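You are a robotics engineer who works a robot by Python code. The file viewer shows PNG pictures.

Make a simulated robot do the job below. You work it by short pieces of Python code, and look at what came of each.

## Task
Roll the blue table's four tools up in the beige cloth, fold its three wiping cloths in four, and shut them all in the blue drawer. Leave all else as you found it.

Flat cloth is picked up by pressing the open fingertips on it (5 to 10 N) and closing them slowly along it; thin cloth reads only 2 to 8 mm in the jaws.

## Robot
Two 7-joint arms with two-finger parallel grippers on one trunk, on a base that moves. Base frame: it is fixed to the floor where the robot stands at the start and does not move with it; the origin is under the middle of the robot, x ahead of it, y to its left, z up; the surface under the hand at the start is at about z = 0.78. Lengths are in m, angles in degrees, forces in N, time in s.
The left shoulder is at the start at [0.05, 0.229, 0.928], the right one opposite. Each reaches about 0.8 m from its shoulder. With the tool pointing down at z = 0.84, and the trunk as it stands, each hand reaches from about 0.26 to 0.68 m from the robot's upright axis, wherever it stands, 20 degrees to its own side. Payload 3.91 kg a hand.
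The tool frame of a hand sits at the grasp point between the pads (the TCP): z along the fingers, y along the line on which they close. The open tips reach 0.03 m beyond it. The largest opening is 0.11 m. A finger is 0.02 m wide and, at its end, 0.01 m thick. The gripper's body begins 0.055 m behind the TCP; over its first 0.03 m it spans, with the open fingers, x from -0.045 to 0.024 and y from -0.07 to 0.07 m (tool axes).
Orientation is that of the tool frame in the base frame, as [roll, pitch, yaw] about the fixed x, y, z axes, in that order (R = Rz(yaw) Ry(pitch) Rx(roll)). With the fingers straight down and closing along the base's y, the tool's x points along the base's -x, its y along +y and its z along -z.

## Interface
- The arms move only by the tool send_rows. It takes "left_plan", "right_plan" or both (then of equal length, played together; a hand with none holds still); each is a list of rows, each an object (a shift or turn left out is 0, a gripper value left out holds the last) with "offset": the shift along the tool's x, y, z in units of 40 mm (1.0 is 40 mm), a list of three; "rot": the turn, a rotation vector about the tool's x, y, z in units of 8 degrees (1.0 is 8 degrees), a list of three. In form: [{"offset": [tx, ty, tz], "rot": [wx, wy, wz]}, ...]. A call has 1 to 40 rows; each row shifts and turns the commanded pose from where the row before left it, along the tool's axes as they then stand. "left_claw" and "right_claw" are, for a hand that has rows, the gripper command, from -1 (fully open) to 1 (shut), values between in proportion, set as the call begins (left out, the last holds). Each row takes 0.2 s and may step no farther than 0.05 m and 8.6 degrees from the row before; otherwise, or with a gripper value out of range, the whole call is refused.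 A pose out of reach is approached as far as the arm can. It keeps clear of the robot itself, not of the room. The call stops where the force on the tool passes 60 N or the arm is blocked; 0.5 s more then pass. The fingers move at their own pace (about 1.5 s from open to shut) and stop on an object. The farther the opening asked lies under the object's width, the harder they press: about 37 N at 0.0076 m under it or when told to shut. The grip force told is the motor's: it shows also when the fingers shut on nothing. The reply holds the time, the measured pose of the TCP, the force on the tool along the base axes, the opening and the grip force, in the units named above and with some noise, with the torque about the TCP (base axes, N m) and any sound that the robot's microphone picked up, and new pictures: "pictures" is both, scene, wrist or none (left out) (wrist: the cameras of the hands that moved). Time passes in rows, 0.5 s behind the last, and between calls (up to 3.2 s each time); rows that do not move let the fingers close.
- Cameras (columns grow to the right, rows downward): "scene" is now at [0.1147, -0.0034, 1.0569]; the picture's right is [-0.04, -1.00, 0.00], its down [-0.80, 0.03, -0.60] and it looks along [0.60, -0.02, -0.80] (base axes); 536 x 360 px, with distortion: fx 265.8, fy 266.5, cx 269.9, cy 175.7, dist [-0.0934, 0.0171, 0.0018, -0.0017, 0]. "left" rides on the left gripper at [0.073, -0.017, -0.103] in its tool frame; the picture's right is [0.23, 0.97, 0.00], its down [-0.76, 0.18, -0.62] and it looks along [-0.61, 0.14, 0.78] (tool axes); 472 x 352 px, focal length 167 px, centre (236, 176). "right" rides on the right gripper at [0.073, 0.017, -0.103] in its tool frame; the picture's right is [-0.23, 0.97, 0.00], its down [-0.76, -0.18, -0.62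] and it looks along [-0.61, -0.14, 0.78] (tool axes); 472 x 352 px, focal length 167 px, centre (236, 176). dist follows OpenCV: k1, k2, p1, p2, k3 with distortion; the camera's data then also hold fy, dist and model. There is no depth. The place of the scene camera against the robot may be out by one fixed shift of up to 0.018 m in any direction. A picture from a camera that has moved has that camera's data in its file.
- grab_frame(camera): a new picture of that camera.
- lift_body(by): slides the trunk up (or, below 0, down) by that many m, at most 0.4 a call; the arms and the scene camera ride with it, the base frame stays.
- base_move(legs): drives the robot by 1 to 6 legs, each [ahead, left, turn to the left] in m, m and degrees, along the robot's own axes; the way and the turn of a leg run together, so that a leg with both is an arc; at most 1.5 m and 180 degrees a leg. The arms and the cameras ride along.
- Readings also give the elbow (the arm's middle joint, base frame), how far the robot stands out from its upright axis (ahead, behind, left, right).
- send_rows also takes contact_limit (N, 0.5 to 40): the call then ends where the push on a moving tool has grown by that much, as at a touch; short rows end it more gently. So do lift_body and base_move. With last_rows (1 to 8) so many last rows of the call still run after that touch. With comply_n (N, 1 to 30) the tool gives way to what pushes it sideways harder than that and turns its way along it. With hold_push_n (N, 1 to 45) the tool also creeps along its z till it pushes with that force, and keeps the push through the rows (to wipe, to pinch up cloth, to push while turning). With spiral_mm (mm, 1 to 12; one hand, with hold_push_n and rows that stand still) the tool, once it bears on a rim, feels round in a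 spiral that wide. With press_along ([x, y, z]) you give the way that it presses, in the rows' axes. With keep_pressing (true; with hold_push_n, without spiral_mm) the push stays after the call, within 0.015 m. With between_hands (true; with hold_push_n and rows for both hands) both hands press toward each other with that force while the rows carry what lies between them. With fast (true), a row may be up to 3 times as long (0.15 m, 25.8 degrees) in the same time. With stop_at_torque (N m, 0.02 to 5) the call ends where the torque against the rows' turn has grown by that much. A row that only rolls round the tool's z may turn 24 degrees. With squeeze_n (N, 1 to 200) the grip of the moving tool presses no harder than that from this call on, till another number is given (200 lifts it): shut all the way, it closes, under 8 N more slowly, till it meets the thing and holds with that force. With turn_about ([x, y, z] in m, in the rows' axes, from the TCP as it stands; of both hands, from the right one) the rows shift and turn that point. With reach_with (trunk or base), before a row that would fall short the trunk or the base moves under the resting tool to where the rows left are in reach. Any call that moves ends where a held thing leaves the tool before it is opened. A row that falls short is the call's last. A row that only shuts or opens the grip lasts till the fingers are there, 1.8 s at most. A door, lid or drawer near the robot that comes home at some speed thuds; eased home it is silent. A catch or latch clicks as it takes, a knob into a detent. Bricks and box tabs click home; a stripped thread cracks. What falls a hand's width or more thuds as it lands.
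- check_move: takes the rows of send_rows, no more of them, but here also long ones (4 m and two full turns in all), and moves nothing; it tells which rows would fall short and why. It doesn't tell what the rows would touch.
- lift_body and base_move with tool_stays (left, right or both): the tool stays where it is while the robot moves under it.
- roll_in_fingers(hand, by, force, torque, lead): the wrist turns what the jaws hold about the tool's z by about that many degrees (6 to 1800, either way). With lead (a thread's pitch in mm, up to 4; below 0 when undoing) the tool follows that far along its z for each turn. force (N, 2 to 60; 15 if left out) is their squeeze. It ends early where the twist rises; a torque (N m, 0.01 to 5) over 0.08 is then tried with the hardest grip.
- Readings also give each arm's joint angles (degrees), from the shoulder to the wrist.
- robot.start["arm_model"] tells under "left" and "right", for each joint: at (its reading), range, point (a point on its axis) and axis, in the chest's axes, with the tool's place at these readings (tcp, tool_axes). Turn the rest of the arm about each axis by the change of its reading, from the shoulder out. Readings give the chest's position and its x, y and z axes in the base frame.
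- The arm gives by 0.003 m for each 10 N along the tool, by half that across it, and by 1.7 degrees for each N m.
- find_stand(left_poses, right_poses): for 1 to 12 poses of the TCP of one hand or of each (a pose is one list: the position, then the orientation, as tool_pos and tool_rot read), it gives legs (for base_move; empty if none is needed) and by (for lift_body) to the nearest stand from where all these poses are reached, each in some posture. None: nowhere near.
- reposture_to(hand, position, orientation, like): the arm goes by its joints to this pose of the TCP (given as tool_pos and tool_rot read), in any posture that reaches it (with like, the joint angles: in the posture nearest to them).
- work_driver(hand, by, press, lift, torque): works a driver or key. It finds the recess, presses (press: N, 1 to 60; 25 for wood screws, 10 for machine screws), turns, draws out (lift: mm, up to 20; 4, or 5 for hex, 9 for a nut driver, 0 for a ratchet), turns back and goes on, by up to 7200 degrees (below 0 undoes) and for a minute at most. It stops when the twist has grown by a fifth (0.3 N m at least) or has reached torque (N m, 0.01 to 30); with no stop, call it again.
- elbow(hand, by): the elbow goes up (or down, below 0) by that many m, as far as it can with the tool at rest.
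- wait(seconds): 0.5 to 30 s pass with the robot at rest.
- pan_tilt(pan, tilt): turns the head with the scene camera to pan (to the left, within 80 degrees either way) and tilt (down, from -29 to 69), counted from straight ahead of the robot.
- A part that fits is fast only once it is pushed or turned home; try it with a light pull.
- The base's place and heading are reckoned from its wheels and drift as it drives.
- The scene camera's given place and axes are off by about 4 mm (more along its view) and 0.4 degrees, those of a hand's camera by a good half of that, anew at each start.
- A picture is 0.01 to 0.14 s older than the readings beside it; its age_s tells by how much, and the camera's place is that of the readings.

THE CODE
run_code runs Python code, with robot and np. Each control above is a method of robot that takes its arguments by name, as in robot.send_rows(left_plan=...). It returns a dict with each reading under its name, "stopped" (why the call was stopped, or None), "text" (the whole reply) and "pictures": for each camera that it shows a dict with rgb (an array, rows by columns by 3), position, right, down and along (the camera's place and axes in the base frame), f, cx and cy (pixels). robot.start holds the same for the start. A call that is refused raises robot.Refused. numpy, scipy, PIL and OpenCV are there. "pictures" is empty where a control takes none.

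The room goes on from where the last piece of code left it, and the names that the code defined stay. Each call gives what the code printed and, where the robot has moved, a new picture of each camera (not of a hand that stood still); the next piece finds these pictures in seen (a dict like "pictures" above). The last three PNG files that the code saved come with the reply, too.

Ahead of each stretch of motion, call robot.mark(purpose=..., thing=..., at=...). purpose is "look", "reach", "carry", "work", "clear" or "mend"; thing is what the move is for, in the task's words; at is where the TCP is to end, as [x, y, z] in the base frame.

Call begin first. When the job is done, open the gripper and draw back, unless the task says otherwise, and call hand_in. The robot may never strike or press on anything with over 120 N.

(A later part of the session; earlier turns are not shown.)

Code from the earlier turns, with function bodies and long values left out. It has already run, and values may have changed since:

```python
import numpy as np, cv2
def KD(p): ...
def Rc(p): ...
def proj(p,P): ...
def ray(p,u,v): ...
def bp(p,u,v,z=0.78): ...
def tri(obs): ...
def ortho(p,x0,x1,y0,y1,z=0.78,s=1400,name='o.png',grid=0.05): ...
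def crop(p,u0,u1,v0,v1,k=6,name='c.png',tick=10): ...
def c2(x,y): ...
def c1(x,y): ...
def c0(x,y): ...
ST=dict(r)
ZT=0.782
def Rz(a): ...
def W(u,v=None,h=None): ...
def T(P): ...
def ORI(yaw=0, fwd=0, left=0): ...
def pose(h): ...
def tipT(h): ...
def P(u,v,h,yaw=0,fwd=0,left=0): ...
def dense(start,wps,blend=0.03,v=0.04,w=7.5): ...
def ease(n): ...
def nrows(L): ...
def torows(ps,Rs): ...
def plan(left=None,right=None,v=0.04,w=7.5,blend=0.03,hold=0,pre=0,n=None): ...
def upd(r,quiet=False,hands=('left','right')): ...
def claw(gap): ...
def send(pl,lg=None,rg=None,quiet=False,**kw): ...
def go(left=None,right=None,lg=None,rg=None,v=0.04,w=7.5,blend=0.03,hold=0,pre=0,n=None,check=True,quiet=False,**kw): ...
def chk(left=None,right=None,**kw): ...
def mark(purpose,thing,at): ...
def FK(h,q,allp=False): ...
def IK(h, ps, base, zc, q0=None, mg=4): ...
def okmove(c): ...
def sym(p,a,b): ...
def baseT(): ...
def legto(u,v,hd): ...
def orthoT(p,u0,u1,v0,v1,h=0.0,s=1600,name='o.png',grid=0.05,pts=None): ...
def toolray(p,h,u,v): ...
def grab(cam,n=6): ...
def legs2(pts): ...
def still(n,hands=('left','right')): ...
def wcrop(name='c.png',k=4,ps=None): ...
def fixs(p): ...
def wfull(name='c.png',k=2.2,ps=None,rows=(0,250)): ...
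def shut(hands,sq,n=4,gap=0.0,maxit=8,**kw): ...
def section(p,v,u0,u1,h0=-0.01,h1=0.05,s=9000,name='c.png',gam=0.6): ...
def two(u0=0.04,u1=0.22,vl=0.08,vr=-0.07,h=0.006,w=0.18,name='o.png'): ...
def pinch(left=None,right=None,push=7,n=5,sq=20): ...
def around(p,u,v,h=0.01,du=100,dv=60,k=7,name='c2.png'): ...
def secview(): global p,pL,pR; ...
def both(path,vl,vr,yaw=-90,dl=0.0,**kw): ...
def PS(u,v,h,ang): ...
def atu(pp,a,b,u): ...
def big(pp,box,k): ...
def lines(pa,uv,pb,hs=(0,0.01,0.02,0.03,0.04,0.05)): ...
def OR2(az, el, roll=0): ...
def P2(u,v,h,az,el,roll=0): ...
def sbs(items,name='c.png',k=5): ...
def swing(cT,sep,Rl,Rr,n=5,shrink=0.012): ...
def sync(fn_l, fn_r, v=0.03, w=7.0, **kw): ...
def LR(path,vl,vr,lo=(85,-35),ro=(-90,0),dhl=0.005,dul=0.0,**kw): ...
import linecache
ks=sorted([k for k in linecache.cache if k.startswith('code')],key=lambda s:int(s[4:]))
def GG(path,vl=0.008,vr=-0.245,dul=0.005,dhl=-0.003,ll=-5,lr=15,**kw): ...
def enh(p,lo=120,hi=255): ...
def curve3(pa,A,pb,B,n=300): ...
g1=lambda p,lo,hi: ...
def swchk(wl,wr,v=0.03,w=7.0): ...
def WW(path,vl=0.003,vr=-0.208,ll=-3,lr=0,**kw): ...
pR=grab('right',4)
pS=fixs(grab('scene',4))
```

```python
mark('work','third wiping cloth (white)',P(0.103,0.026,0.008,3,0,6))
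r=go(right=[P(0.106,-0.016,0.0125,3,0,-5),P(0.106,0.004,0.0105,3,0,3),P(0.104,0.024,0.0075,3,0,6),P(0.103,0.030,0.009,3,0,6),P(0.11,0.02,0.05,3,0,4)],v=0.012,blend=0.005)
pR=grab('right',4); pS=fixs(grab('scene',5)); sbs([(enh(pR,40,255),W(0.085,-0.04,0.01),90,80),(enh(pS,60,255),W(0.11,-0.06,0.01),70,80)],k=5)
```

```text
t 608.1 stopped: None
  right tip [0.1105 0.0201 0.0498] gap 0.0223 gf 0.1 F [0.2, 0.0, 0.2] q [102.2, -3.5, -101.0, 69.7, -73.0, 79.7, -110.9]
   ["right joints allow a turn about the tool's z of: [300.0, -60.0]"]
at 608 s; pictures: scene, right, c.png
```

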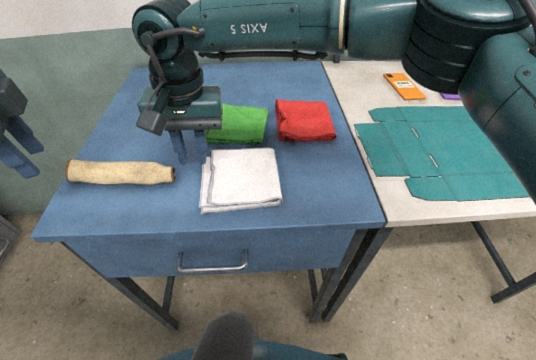

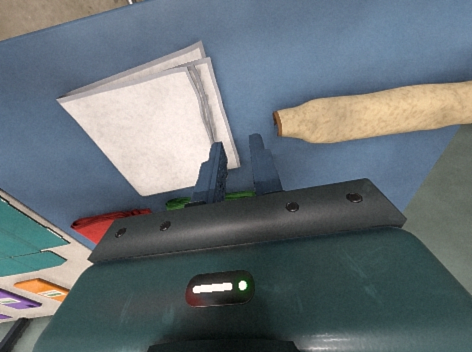

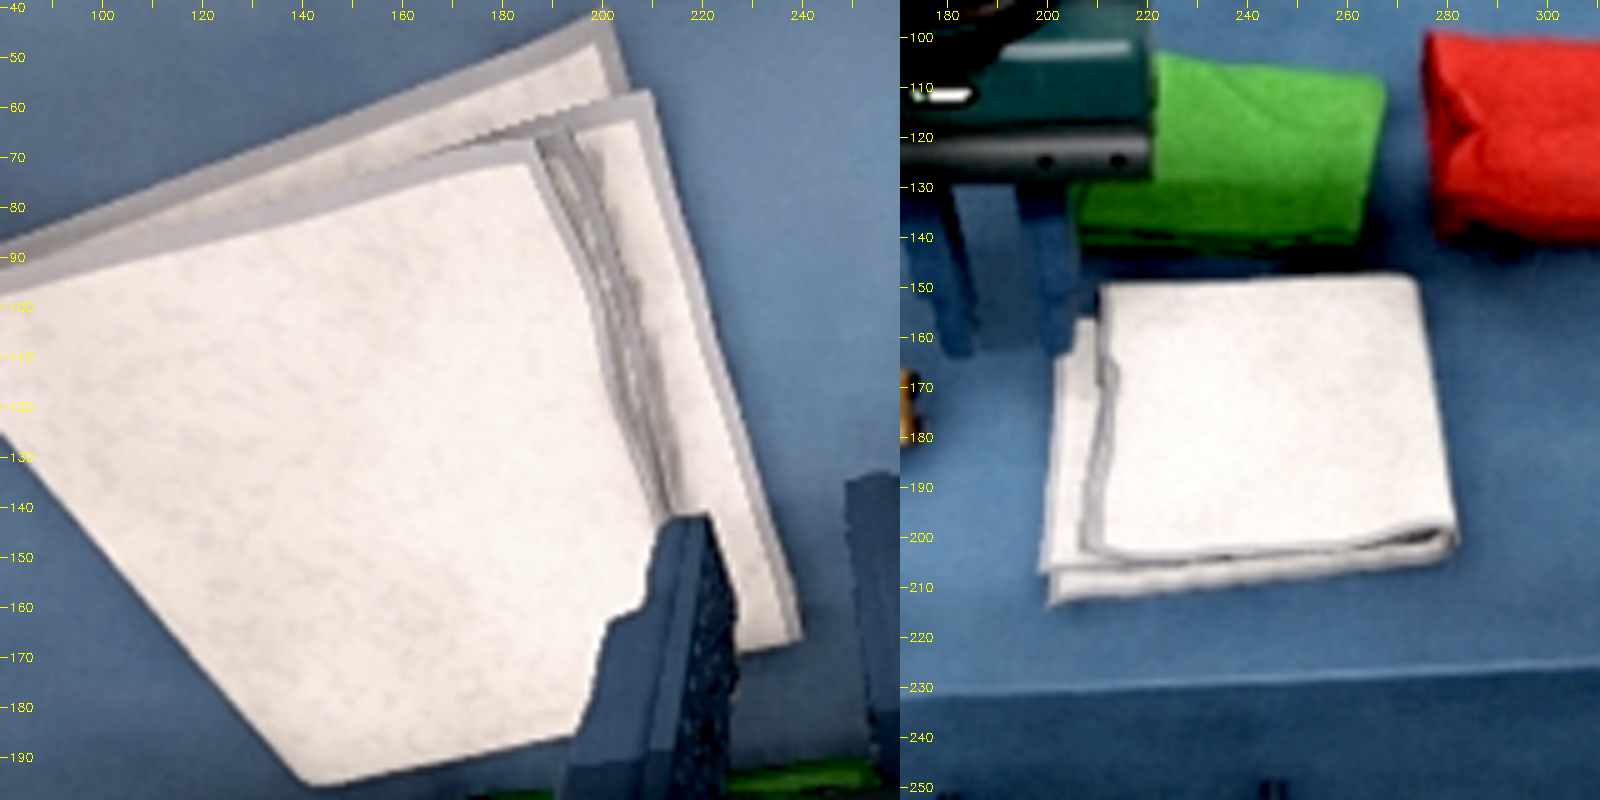

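```python
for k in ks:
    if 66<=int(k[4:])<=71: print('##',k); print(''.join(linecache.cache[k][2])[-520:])
mark('reach','blue drawer',P(-0.0165,0,-0.085,-90,40))
go(right=[P(0.10,-0.04,0.09,-30,10),P(0.08,-0.16,0.10,-90,30)],rg=0.024,v=0.04,w=8.4,quiet=True)
r=upd(robot.base_move(legs=legs2([(-0.56,0.07,0)])),True); print(baseT(),tipT('right'),tipT('left'))
go(right=[P(-0.075,0,-0.012,-90,40)],v=0.03)
pS=fixs(grab('scene',5)); pR=grab('right',5); crop(pR,140,360,0,220,5,'c.png'); orthoT(pS,-0.06,0.45,-0.34,0.34,h=0.0,s=1500,grid=0.05);
```

```text
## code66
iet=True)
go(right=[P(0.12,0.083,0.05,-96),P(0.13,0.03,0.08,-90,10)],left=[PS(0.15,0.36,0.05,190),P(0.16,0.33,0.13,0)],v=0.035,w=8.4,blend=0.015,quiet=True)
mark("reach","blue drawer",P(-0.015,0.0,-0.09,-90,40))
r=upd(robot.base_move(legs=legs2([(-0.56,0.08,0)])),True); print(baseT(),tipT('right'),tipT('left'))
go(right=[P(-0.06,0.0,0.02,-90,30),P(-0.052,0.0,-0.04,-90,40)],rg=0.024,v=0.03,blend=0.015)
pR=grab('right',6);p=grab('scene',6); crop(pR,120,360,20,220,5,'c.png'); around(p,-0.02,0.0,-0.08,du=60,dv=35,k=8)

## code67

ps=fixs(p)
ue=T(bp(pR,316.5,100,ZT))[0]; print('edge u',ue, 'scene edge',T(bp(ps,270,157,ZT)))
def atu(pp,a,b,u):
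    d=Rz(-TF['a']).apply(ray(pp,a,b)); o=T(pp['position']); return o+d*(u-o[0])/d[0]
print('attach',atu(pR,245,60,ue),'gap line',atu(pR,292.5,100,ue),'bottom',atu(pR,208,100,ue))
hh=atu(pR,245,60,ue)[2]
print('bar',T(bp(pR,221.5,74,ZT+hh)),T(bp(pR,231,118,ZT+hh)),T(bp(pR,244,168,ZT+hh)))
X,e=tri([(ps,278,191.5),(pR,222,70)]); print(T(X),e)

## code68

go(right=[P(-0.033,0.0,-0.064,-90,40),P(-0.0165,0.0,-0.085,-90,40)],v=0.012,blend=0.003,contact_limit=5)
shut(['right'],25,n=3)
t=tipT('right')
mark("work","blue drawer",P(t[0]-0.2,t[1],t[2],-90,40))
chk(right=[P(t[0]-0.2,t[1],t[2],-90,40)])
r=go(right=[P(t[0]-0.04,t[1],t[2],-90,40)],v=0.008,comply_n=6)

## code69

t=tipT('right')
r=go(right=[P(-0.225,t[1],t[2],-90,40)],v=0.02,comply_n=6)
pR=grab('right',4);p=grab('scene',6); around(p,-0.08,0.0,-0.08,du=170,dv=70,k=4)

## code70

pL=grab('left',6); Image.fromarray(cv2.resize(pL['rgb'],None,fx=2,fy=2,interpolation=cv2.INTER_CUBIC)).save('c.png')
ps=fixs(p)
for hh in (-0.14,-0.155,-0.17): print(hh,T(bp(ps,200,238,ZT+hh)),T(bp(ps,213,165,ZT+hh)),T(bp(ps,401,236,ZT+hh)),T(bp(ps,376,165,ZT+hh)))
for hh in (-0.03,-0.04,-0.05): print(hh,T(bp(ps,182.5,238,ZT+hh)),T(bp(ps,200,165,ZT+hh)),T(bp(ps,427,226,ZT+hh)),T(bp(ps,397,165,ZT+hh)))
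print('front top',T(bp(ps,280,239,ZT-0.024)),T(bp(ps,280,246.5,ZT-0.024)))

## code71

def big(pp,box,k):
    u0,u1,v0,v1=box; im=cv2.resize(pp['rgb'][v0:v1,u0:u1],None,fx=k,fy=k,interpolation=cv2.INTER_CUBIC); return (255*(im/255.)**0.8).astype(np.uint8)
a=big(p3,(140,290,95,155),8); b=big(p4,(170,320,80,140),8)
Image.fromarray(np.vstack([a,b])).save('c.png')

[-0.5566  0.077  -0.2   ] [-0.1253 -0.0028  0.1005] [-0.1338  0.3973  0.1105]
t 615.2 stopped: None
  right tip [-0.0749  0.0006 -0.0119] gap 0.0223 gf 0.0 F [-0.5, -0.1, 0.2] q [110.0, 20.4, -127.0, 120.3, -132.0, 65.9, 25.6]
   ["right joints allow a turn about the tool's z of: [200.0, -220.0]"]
at 615 s; pictures: scene, right, left, c.png, o.png
```

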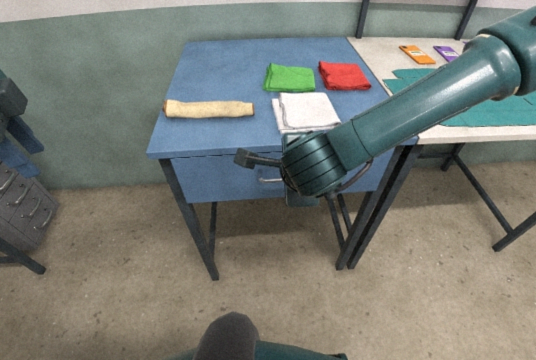

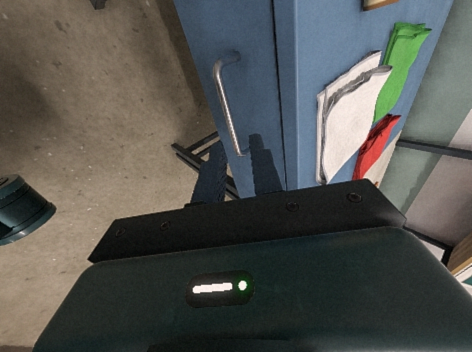

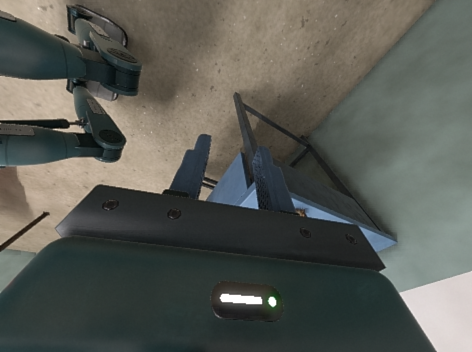

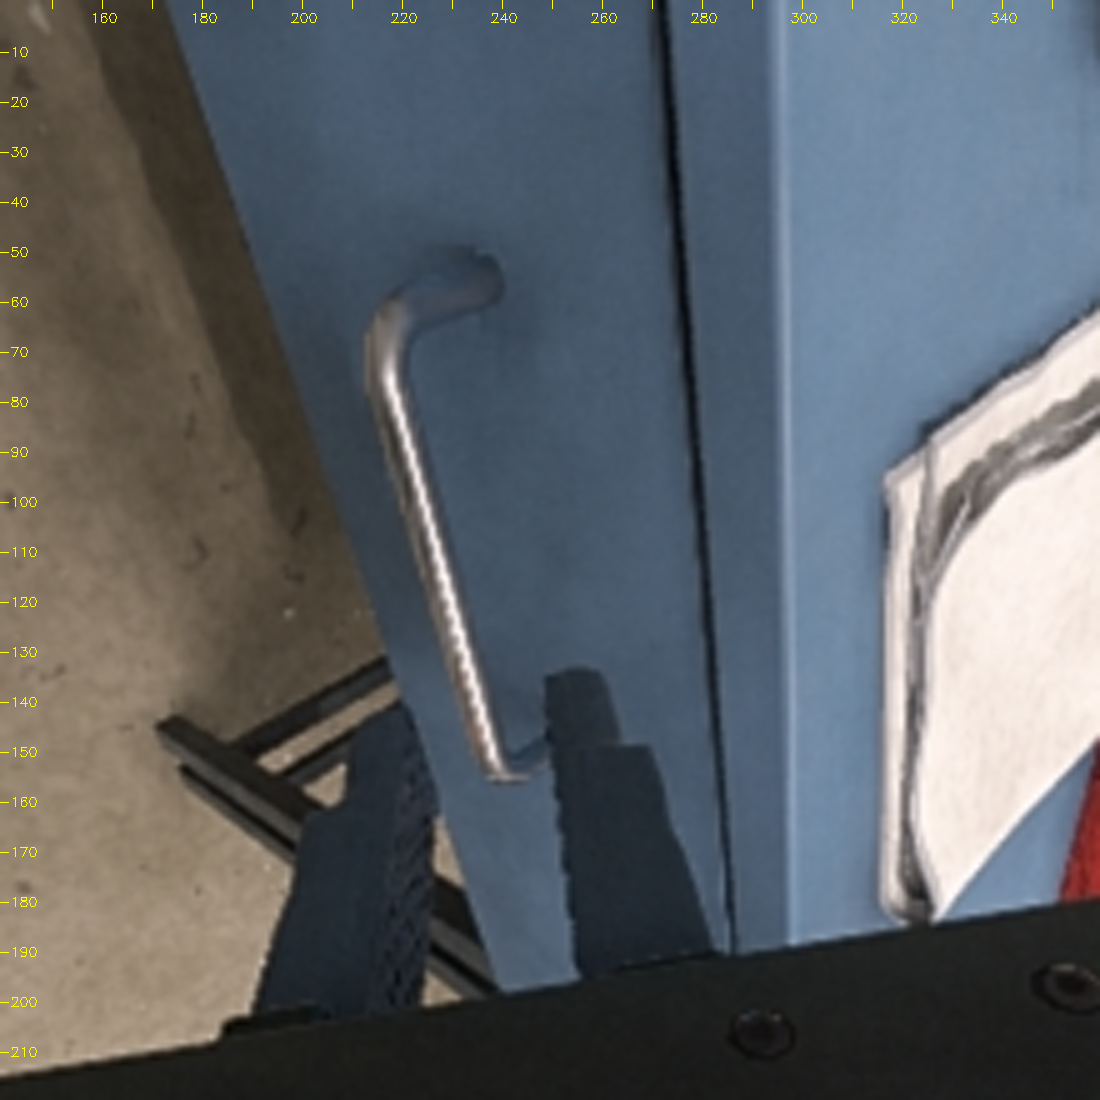

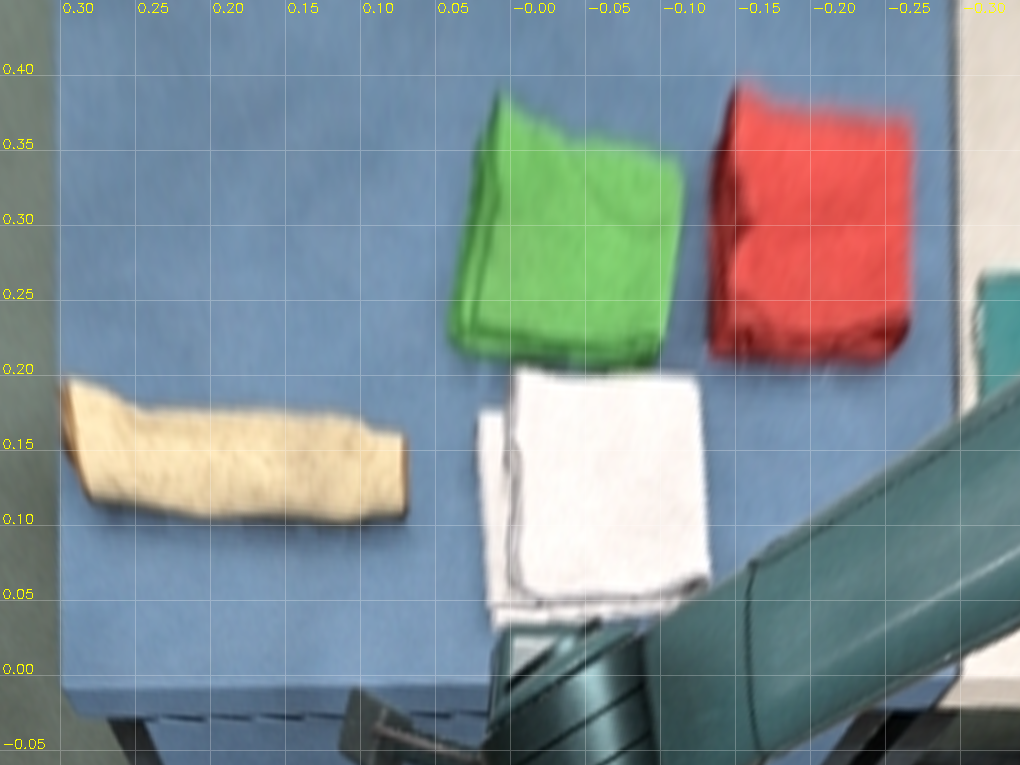

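```python
ue=T(bp(pR,297,100,ZT))[0]; print('edge u',ue,T(bp(pR,295.5,20,ZT)),T(bp(pR,297.5,180,ZT)))
print('attach',atu(pR,236,56,ue),'gap line',atu(pR,278.5,100,ue))
for hh in (-0.076,): print('bar',T(bp(pR,217,75,ZT+hh)),T(bp(pR,228,117,ZT+hh)),T(bp(pR,237.5,151,ZT+hh)))
```

```text
edge u -0.0008686281982536883 [-0.0021  0.0765  0.    ] [-0.0009 -0.0853  0.    ]
attach [-0.0009  0.0622 -0.0778] gap line [-0.0009  0.0171 -0.0224]
bar [-0.0331  0.0518 -0.076 ] [-0.0333  0.0053 -0.076 ] [-0.0324 -0.0451 -0.076 ]
at 615 s; pictures: none, as the robot has not moved
```

```python
go(right=[P(-0.042,0.002,-0.064,-90,40),P(-0.0255,0.002,-0.085,-90,40)],rg=0.024,v=0.012,blend=0.003,contact_limit=5)
shut(['right'],25,n=3)
t=tipT('right'); t_shut=t.copy()
mark("work","blue drawer",P(t[0]-0.215,t[1],t[2],-90,40))
r=go(right=[P(t[0]-0.215,t[1],t[2],-90,40)],v=0.016,comply_n=6)
pR=grab('right',4); pS=fixs(grab('scene',6)); pL=grab('left',4); around(pS,-0.08,0.0,-0.08,du=170,dv=80,k=4)
```

```text
t 619.2 stopped: None
  right tip [-0.0251  0.0013 -0.0849] gap 0.0223 gf 0.1 F [-0.4, 0.0, -0.2] q [97.5, 18.5, -127.8, 105.0, -139.7, 60.2, 21.7]
   ["right joints allow a turn about the tool's z of: [190.0, -210.0]"]
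shut [('right', 0.0097, 22.2, array([-0.0258,  0.002 , -0.0853]), [-0.4, -0.5, 0.2])]
t 624.2 stopped: None
  right tip [-0.2342 -0.0001 -0.0855] gap 0.0097 gf 23.3 F [10.2, -7.8, 0.0] q [86.8, 13.1, -128.5, 138.7, -151.7, 97.9, 46.9]
   ["right joints allow a turn about the tool's z of: [140.0, -130.0]"]
at 624 s; pictures: scene, right, c2.png
```

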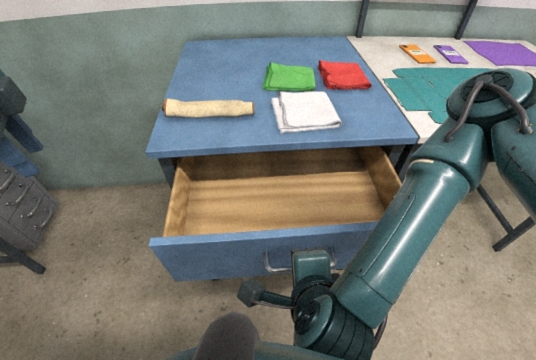

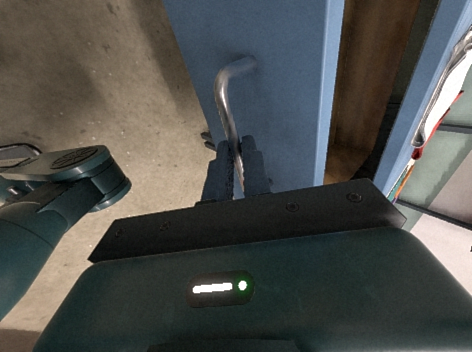

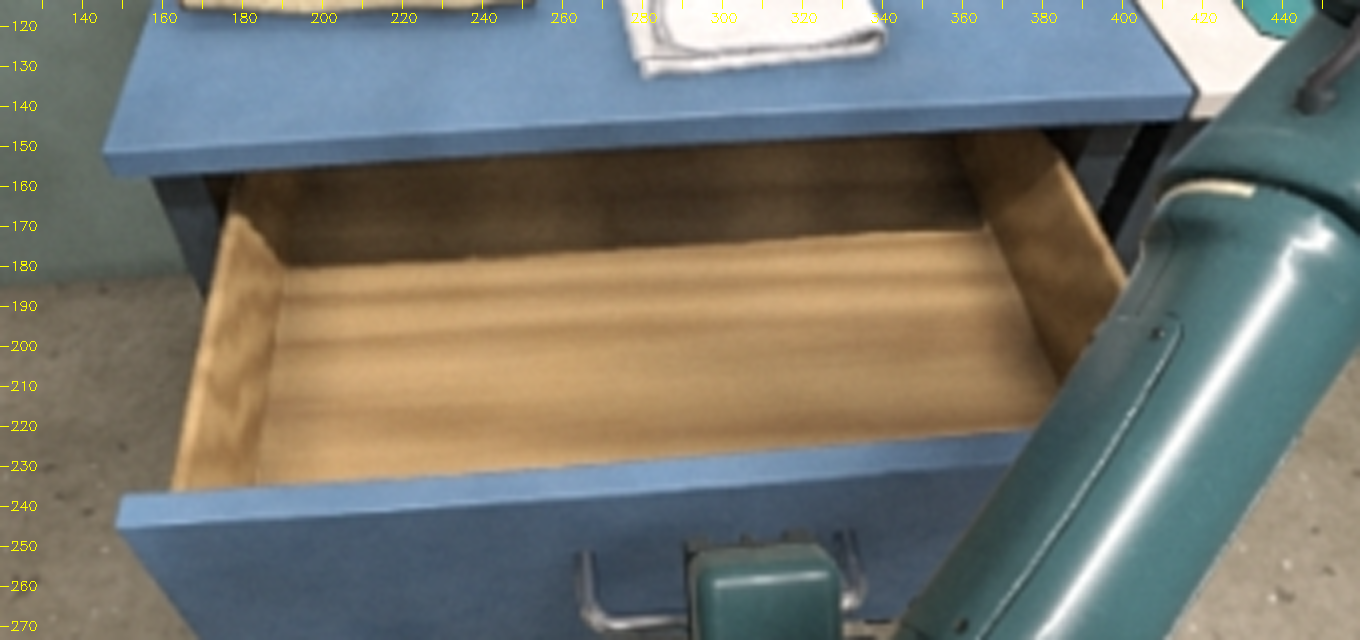

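```python
t=tipT('right')
mark("clear","blue drawer",P(-0.12,0.0,0.10,-90,5))
send(still(2,['right']),rg=0.024,squeeze_n=200,quiet=True)
go(right=[P(t[0]-0.013,t[1],t[2]+0.017,-90,38),P(t[0]-0.018,t[1],-0.03,-90,25),P(t[0]+0.0,t[1],0.03,-90,14),P(-0.10,0.06,0.10,-92,5)],v=0.03,w=8,blend=0.008)
pS=fixs(grab('scene',8)); pR=grab('right',5)
for hh in (-0.14,-0.15,-0.16): print(hh,[T(bp(pS,*a,ZT+hh)).round(3).tolist()[:2] for a in [(183,234),(190,180),(383,214),(366,171)]])
for hh in (-0.03,-0.04,-0.05): print(hh,[T(bp(pS,*a,ZT+hh)).round(3).tolist()[:2] for a in [(165,236),(182,157),(400,185),(378,146)]])
print('front top',[T(bp(pS,*a,ZT-0.023)).round(3).tolist() for a in [(280,229),(280,237.5),(150,237),(148,245)]])
crop(pR,0,472,0,230,3,'c.png')
```

```text
t 628.3 stopped: None
  right tip [-0.1024  0.061   0.0995] gap 0.0238 gf 0.0 F [-0.3, -0.1, 0.5] q [104.4, 16.9, -92.3, 92.2, -79.9, 89.9, -12.7]
   ["right joints allow a turn about the tool's z of: [190.0, -160.0]"]
-0.14 [[-0.126, 0.236], [0.031, 0.241], [-0.107, -0.219], [0.029, -0.221]]
-0.15 [[-0.12, 0.24], [0.04, 0.244], [-0.101, -0.224], [0.038, -0.227]]
-0.16 [[-0.114, 0.243], [0.049, 0.247], [-0.095, -0.23], [0.047, -0.232]]
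-0.03 [[-0.193, 0.231], [0.0, 0.23], [-0.112, -0.217], [0.006, -0.212]]
-0.04 [[-0.187, 0.235], [0.011, 0.234], [-0.104, -0.224], [0.016, -0.219]]
-0.05 [[-0.181, 0.239], [0.022, 0.238], [-0.096, -0.231], [0.027, -0.226]]
front top [[-0.196, 0.035, -0.023], [-0.212, 0.036, -0.023], [-0.198, 0.253, -0.023], [-0.212, 0.253, -0.023]]
at 628 s; pictures: scene, right, c.png
```

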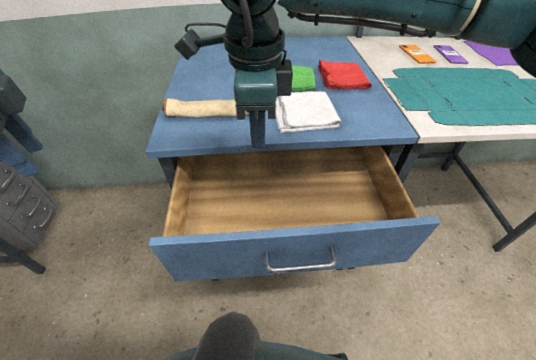

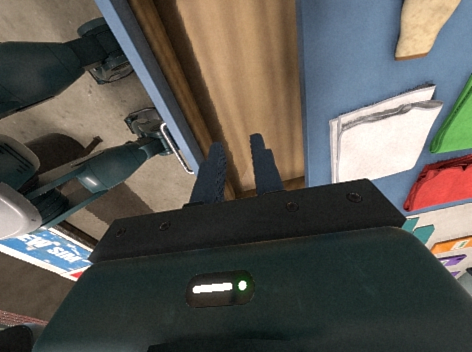

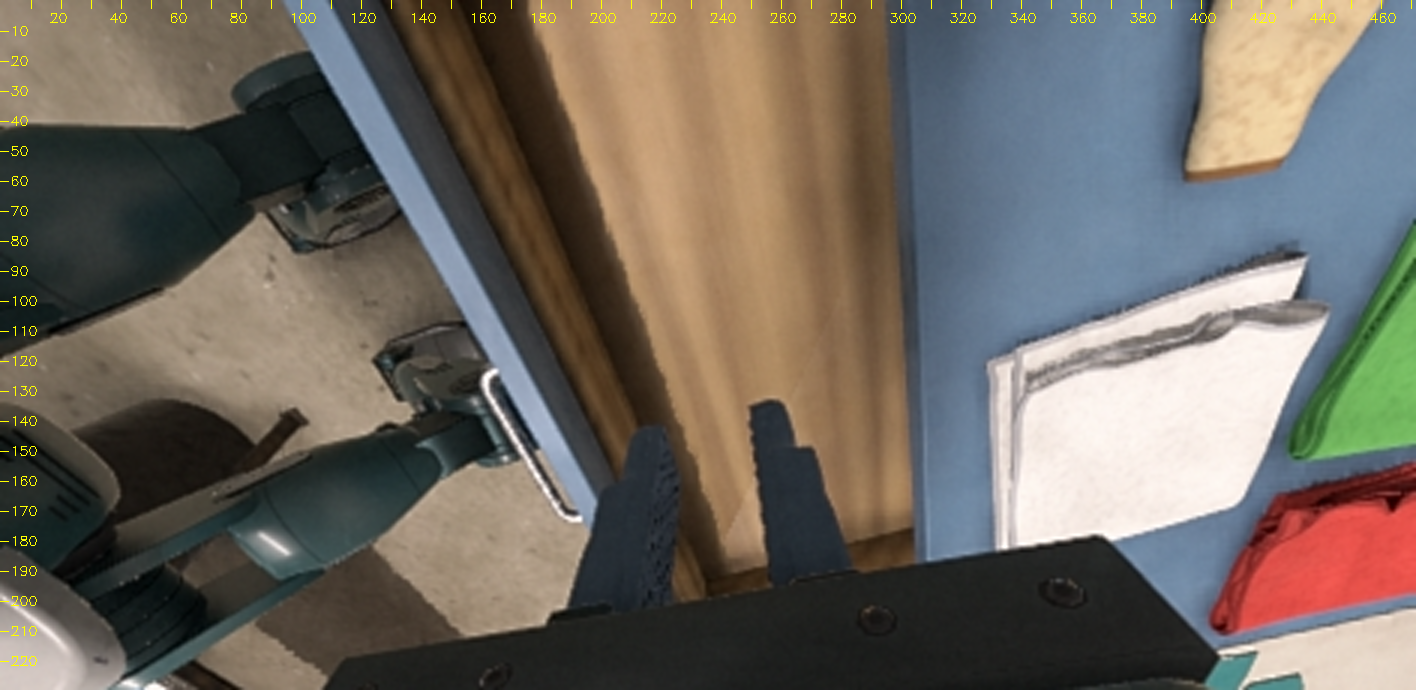

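```python
crop(enh(pR,10,200),100,240,10,130,8,'c.png')
ui=T(bp(pR,132,40,ZT-0.023))[0]; print('outer',T(bp(pR,117,40,ZT-0.023)),'inner',ui)
print('dark end',atu(pR,153,40,ui),'wood end',atu(pR,171,40,ui),[T(bp(pR,171,40,ZT+h)).round(4) for h in(-0.14,-0.15,-0.16)])
print('edge',T(bp(pR,303,60,ZT)),T(bp(pR,306,160,ZT)))
X,e=tri([(pR,237,193.5),(pS,389,219)]); print(T(X),e)
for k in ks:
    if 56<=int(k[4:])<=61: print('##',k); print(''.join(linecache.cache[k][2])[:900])
```

```text
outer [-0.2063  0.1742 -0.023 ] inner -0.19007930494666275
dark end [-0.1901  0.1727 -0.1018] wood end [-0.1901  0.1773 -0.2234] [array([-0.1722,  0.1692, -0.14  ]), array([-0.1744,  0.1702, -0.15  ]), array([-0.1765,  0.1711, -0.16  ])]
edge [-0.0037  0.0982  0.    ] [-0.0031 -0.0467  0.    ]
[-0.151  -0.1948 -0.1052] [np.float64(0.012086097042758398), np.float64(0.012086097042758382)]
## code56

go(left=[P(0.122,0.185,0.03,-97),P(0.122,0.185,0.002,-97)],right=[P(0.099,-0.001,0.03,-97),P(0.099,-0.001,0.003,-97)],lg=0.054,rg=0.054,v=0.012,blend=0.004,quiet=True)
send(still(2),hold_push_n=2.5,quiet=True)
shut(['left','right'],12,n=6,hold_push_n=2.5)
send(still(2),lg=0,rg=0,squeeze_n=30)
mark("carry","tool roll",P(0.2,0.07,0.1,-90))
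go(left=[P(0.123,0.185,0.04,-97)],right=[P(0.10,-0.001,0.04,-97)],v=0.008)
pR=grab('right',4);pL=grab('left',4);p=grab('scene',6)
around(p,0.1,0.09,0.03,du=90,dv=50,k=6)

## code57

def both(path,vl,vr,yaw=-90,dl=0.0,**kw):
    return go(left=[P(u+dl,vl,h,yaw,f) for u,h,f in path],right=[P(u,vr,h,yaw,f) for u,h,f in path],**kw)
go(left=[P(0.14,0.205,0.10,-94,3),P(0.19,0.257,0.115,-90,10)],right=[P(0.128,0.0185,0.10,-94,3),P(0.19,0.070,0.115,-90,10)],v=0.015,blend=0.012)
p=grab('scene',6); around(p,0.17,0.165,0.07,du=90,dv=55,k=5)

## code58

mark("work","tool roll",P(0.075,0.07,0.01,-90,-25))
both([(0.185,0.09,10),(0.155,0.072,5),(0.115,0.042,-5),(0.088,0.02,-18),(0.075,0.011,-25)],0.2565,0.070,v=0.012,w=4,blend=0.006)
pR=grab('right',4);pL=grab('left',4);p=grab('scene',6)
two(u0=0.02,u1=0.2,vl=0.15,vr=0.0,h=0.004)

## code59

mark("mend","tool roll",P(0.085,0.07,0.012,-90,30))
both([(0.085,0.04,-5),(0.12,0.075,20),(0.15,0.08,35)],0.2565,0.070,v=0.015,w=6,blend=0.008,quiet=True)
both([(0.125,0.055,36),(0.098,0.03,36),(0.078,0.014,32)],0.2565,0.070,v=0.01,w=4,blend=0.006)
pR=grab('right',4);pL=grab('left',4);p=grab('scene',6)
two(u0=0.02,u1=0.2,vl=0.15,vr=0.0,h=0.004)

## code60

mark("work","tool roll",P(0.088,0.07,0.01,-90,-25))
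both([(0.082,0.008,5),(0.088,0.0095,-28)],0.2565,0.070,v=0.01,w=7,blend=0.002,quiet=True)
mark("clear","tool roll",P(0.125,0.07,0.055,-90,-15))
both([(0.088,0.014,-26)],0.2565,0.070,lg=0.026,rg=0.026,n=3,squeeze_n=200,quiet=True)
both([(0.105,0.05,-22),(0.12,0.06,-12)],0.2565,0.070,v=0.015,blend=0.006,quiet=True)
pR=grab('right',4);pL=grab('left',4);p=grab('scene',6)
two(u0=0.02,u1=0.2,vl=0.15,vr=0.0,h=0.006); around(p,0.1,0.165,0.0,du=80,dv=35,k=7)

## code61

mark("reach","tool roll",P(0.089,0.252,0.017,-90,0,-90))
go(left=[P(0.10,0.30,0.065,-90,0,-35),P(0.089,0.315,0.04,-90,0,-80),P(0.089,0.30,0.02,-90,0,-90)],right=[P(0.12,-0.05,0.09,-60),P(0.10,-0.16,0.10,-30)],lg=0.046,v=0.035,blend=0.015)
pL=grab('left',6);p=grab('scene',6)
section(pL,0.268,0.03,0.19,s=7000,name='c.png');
at 628 s; pictures: c.png
```

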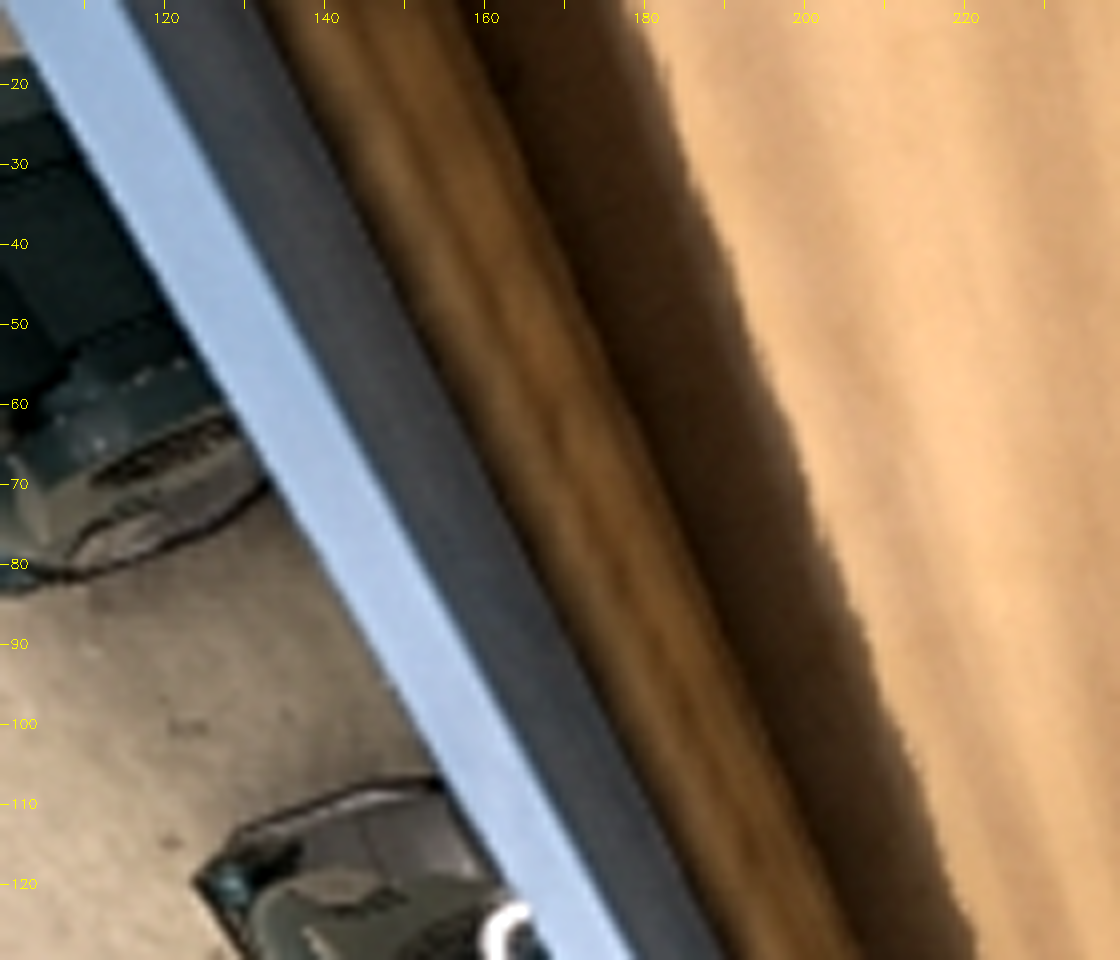

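```python
mark('reach','folded white cloth',P(0.13,-0.06,0.03,-90,35))
r=upd(robot.base_move(legs=legs2([(-0.50,0.0,0)])),True); print(baseT(),tipT('right'),tipT('left'))
go(right=[P(0.10,-0.062,0.065,-90,35)],rg=0.06,v=0.035,quiet=True)
pS=fixs(grab('scene',5)); pR=grab('right',6)
orthoT(enh(pR,30,255),-0.04,0.40,-0.3,0.1,h=0.004,s=2400,grid=0.02);
```

```text
[-0.5023 -0.0059  0.    ] [-0.048  -0.0156  0.0993] [-0.0802  0.3212  0.1106]
at 631 s; pictures: scene, right, left, o.png
```

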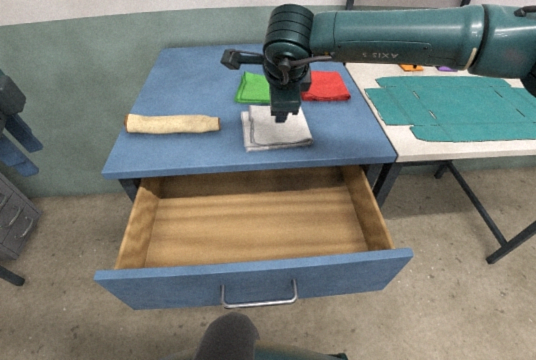

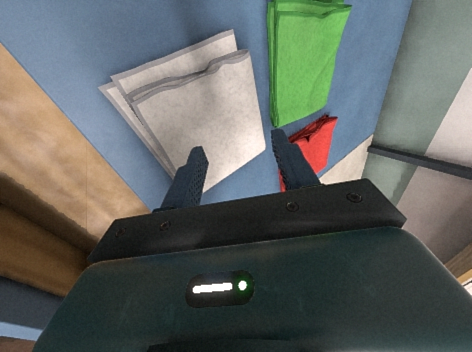

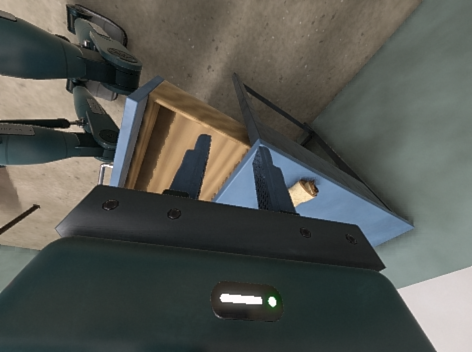

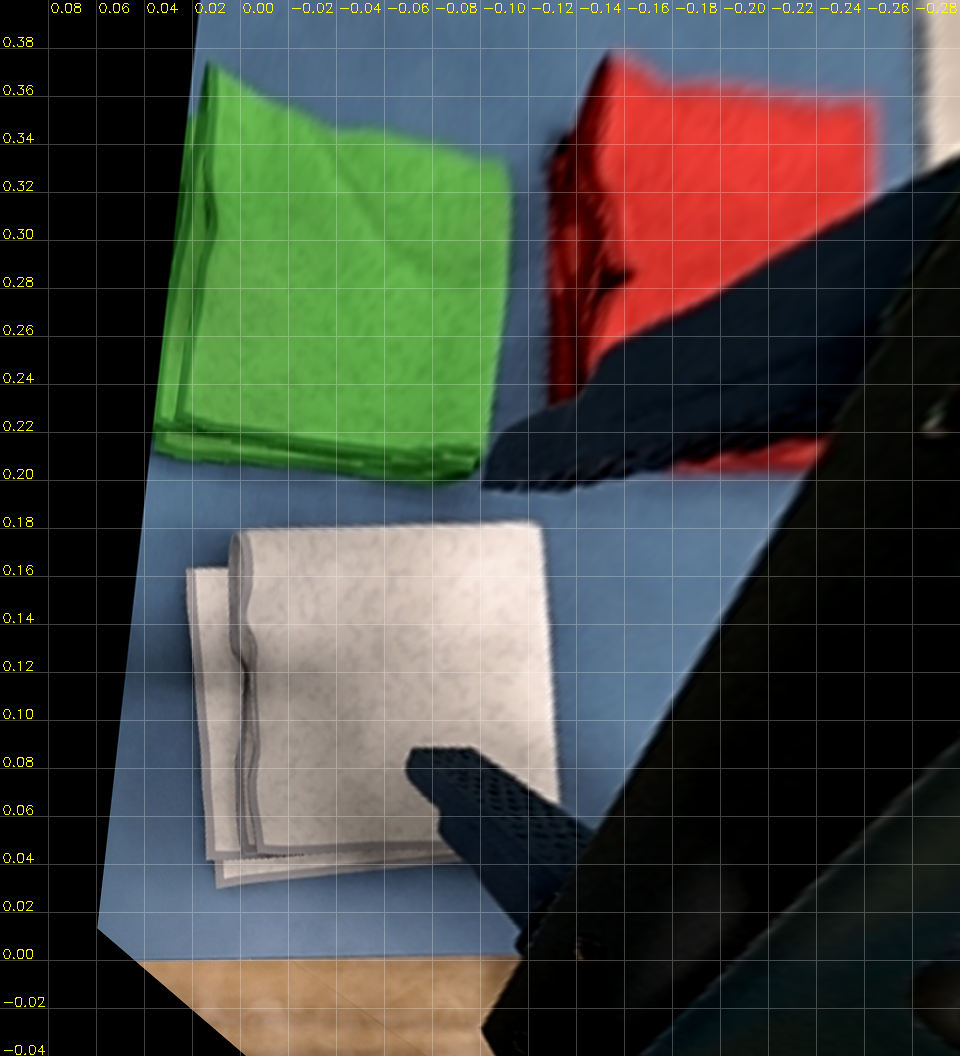

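```python
def down_in_tool(h='right'):
    return [float(x) for x in pose(h)[1].inv().apply([0,0,-1.0])]
def PN(u,v,h,th,g=0.06,yaw=-90):
    # pose whose near finger's outer tip edge is at (u,v,h)
    r_=g/2+0.008; return P(u+r_*np.cos(np.radians(th)),v,h+r_*np.sin(np.radians(th)),yaw,th)
go(right=[PN(0.10,-0.061,0.022,35),PN(0.10,-0.061,0.0065,35)],v=0.018,blend=0.006,quiet=True)
mark('carry','folded white cloth',PN(0.022,-0.061,0.005,35))
go(right=[PN(0.022,-0.061,0.0065,35)],v=0.016,pre=3,hold_push_n=2.5,press_along=down_in_tool())
pS=fixs(grab('scene',5)); pR=grab('right',6); crop(enh(pR,20,255),60,330,10,220,5,'c.png')
```

```text
t 634.8 stopped: None
  right tip [ 0.0525 -0.0607  0.0266] gap 0.0594 gf 0.0 F [0.4, -0.5, 2.4] q [97.7, 24.4, -104.0, 101.9, -121.1, 72.2, -4.8]
   ["right joints allow a turn about the tool's z of: [210.0, -180.0]"]
at 635 s; pictures: scene, right, c.png
```

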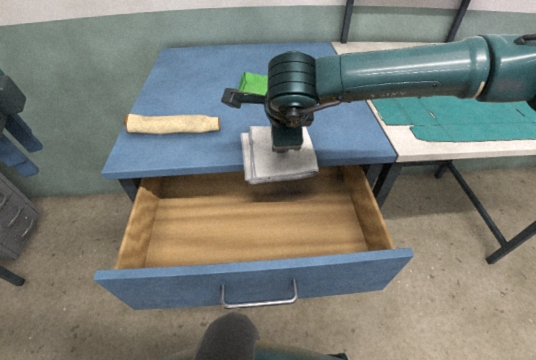

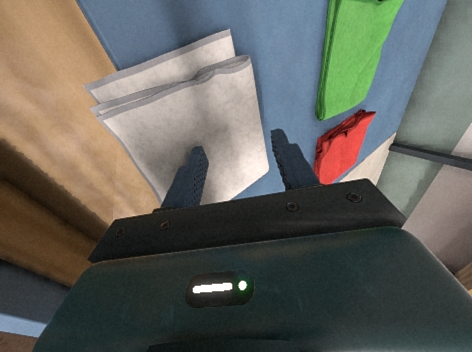

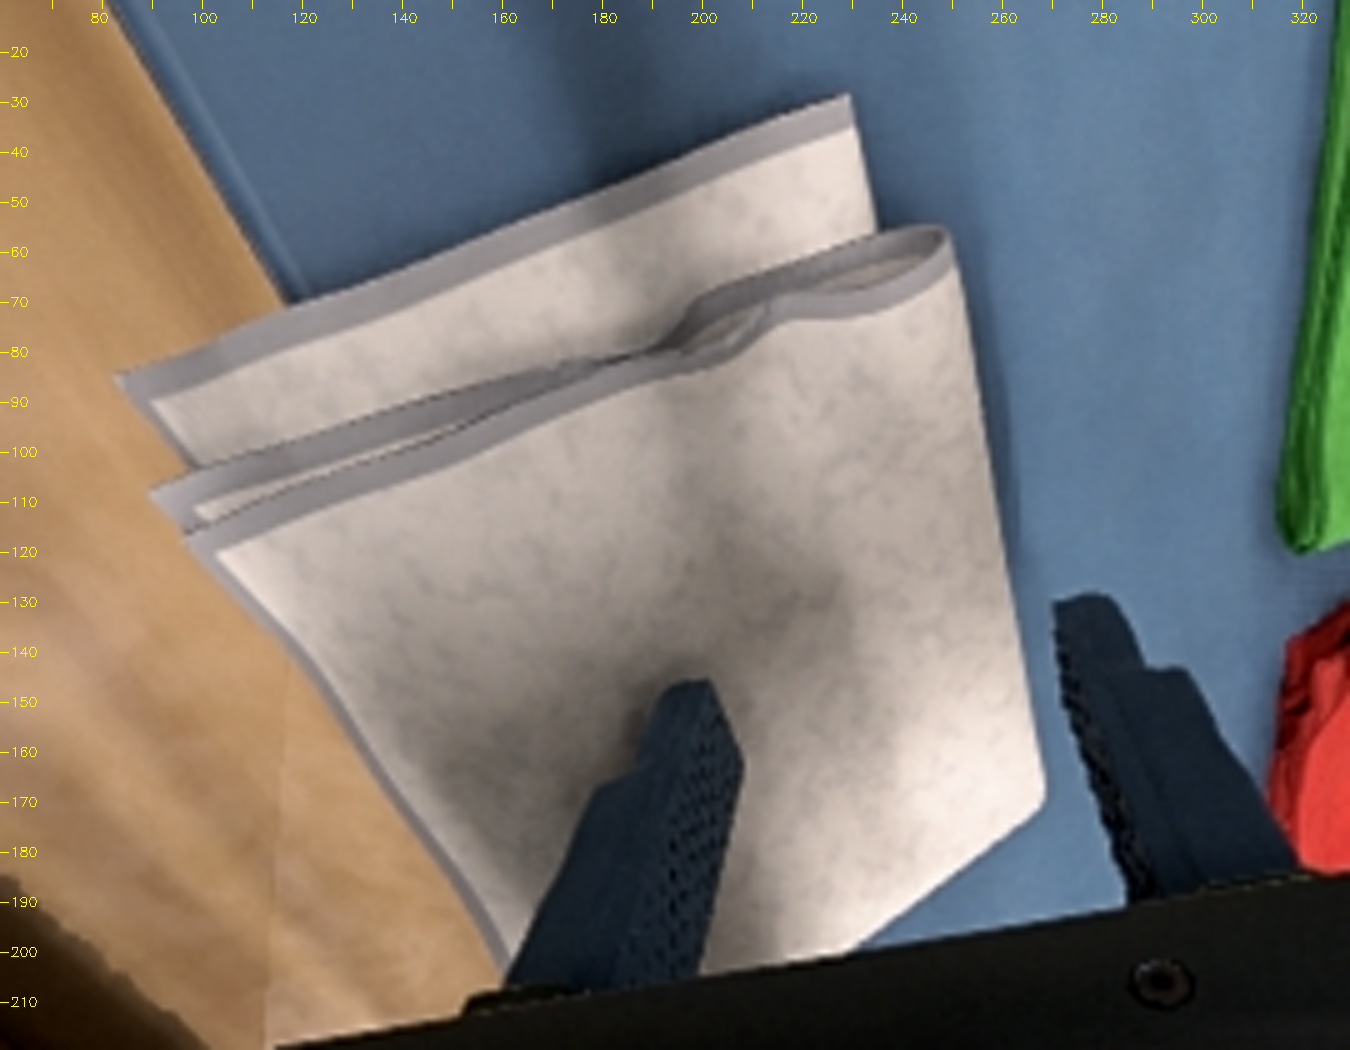

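```python
def to_edge(v,u_now):
    return [P(u_now-0.004,v,0.052,-90,40),P(-0.04,v,0.056,-90,58),P(-0.042,v,-0.006,-90,60),P(-0.009,v,-0.006,-90,60)]
mark('reach','folded white cloth',P(-0.003,-0.062,0.008,-90,60))
go(right=to_edge(-0.062,0.0525),rg=0.07,v=0.025,w=7,blend=0.012)
pS=fixs(grab('scene',5)); pR=grab('right',6); crop(enh(pR,20,255),130,380,10,220,5,'c.png')
```

```text
t 637.3 stopped: None
  right tip [-0.0095 -0.0609 -0.0076] gap 0.0695 gf 0.1 F [-0.7, -0.2, 0.2] q [91.3, 21.9, -118.2, 122.0, -161.8, 88.4, 27.1]
   ["right joints allow a turn about the tool's z of: [150.0, -230.0]"]
at 637 s; pictures: scene, right, c.png
```

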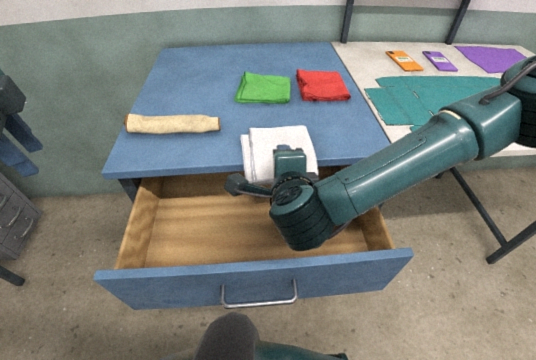

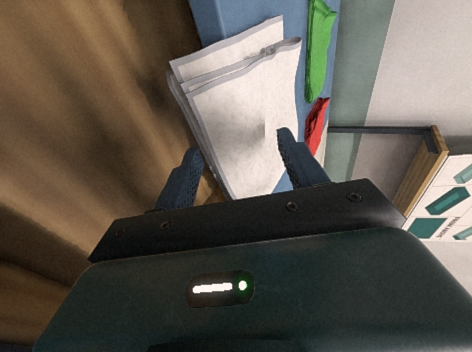

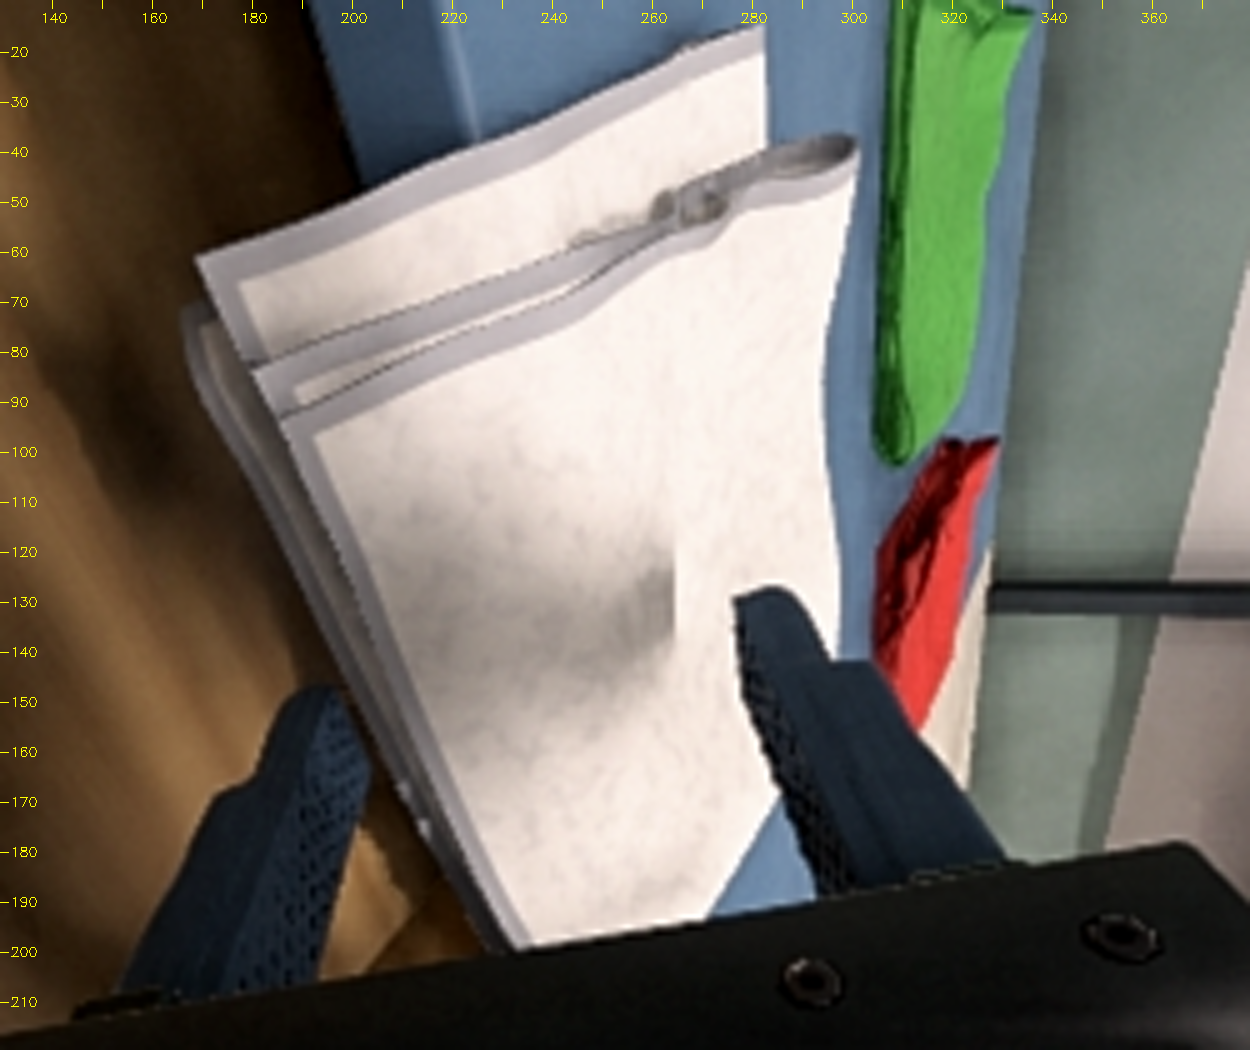

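```python
go(right=[P(-0.005,-0.061,0.006,-90,59)],rg=0.0,squeeze_n=15,n=2,quiet=True)
shut(['right'],15,n=3)
mark('carry','folded white cloth',P(-0.045,-0.017,-0.135,-90,33))
go(right=[P(-0.012,-0.056,0.045,-90,52),P(-0.04,-0.04,0.095,-90,40),P(-0.085,-0.022,0.06,-90,30),P(-0.09,-0.017,0.0,-90,28)],v=0.022,w=5,blend=0.02)
pS=fixs(grab('scene',5)); pR=grab('right',6); sbs([(enh(pR,10,255),W(-0.06,-0.02,-0.05),100,90),(pS,W(-0.06,-0.02,-0.05),80,90)],k=4)
```

```text
shut [('right', 0.0094, 14.9, array([-0.0048, -0.0615,  0.0062]), [-0.4, 0.0, -0.2])]
t 643.3 stopped: None
  right tip [-0.0902 -0.0174 -0.0006] gap 0.0076 gf 17.2 F [-0.5, 0.1, 0.3] q [95.8, 18.0, -102.9, 120.6, -118.4, 84.5, 15.9]
   ["right joints allow a turn about the tool's z of: [180.0, -200.0]"]
at 644 s; pictures: scene, right, c.png
```

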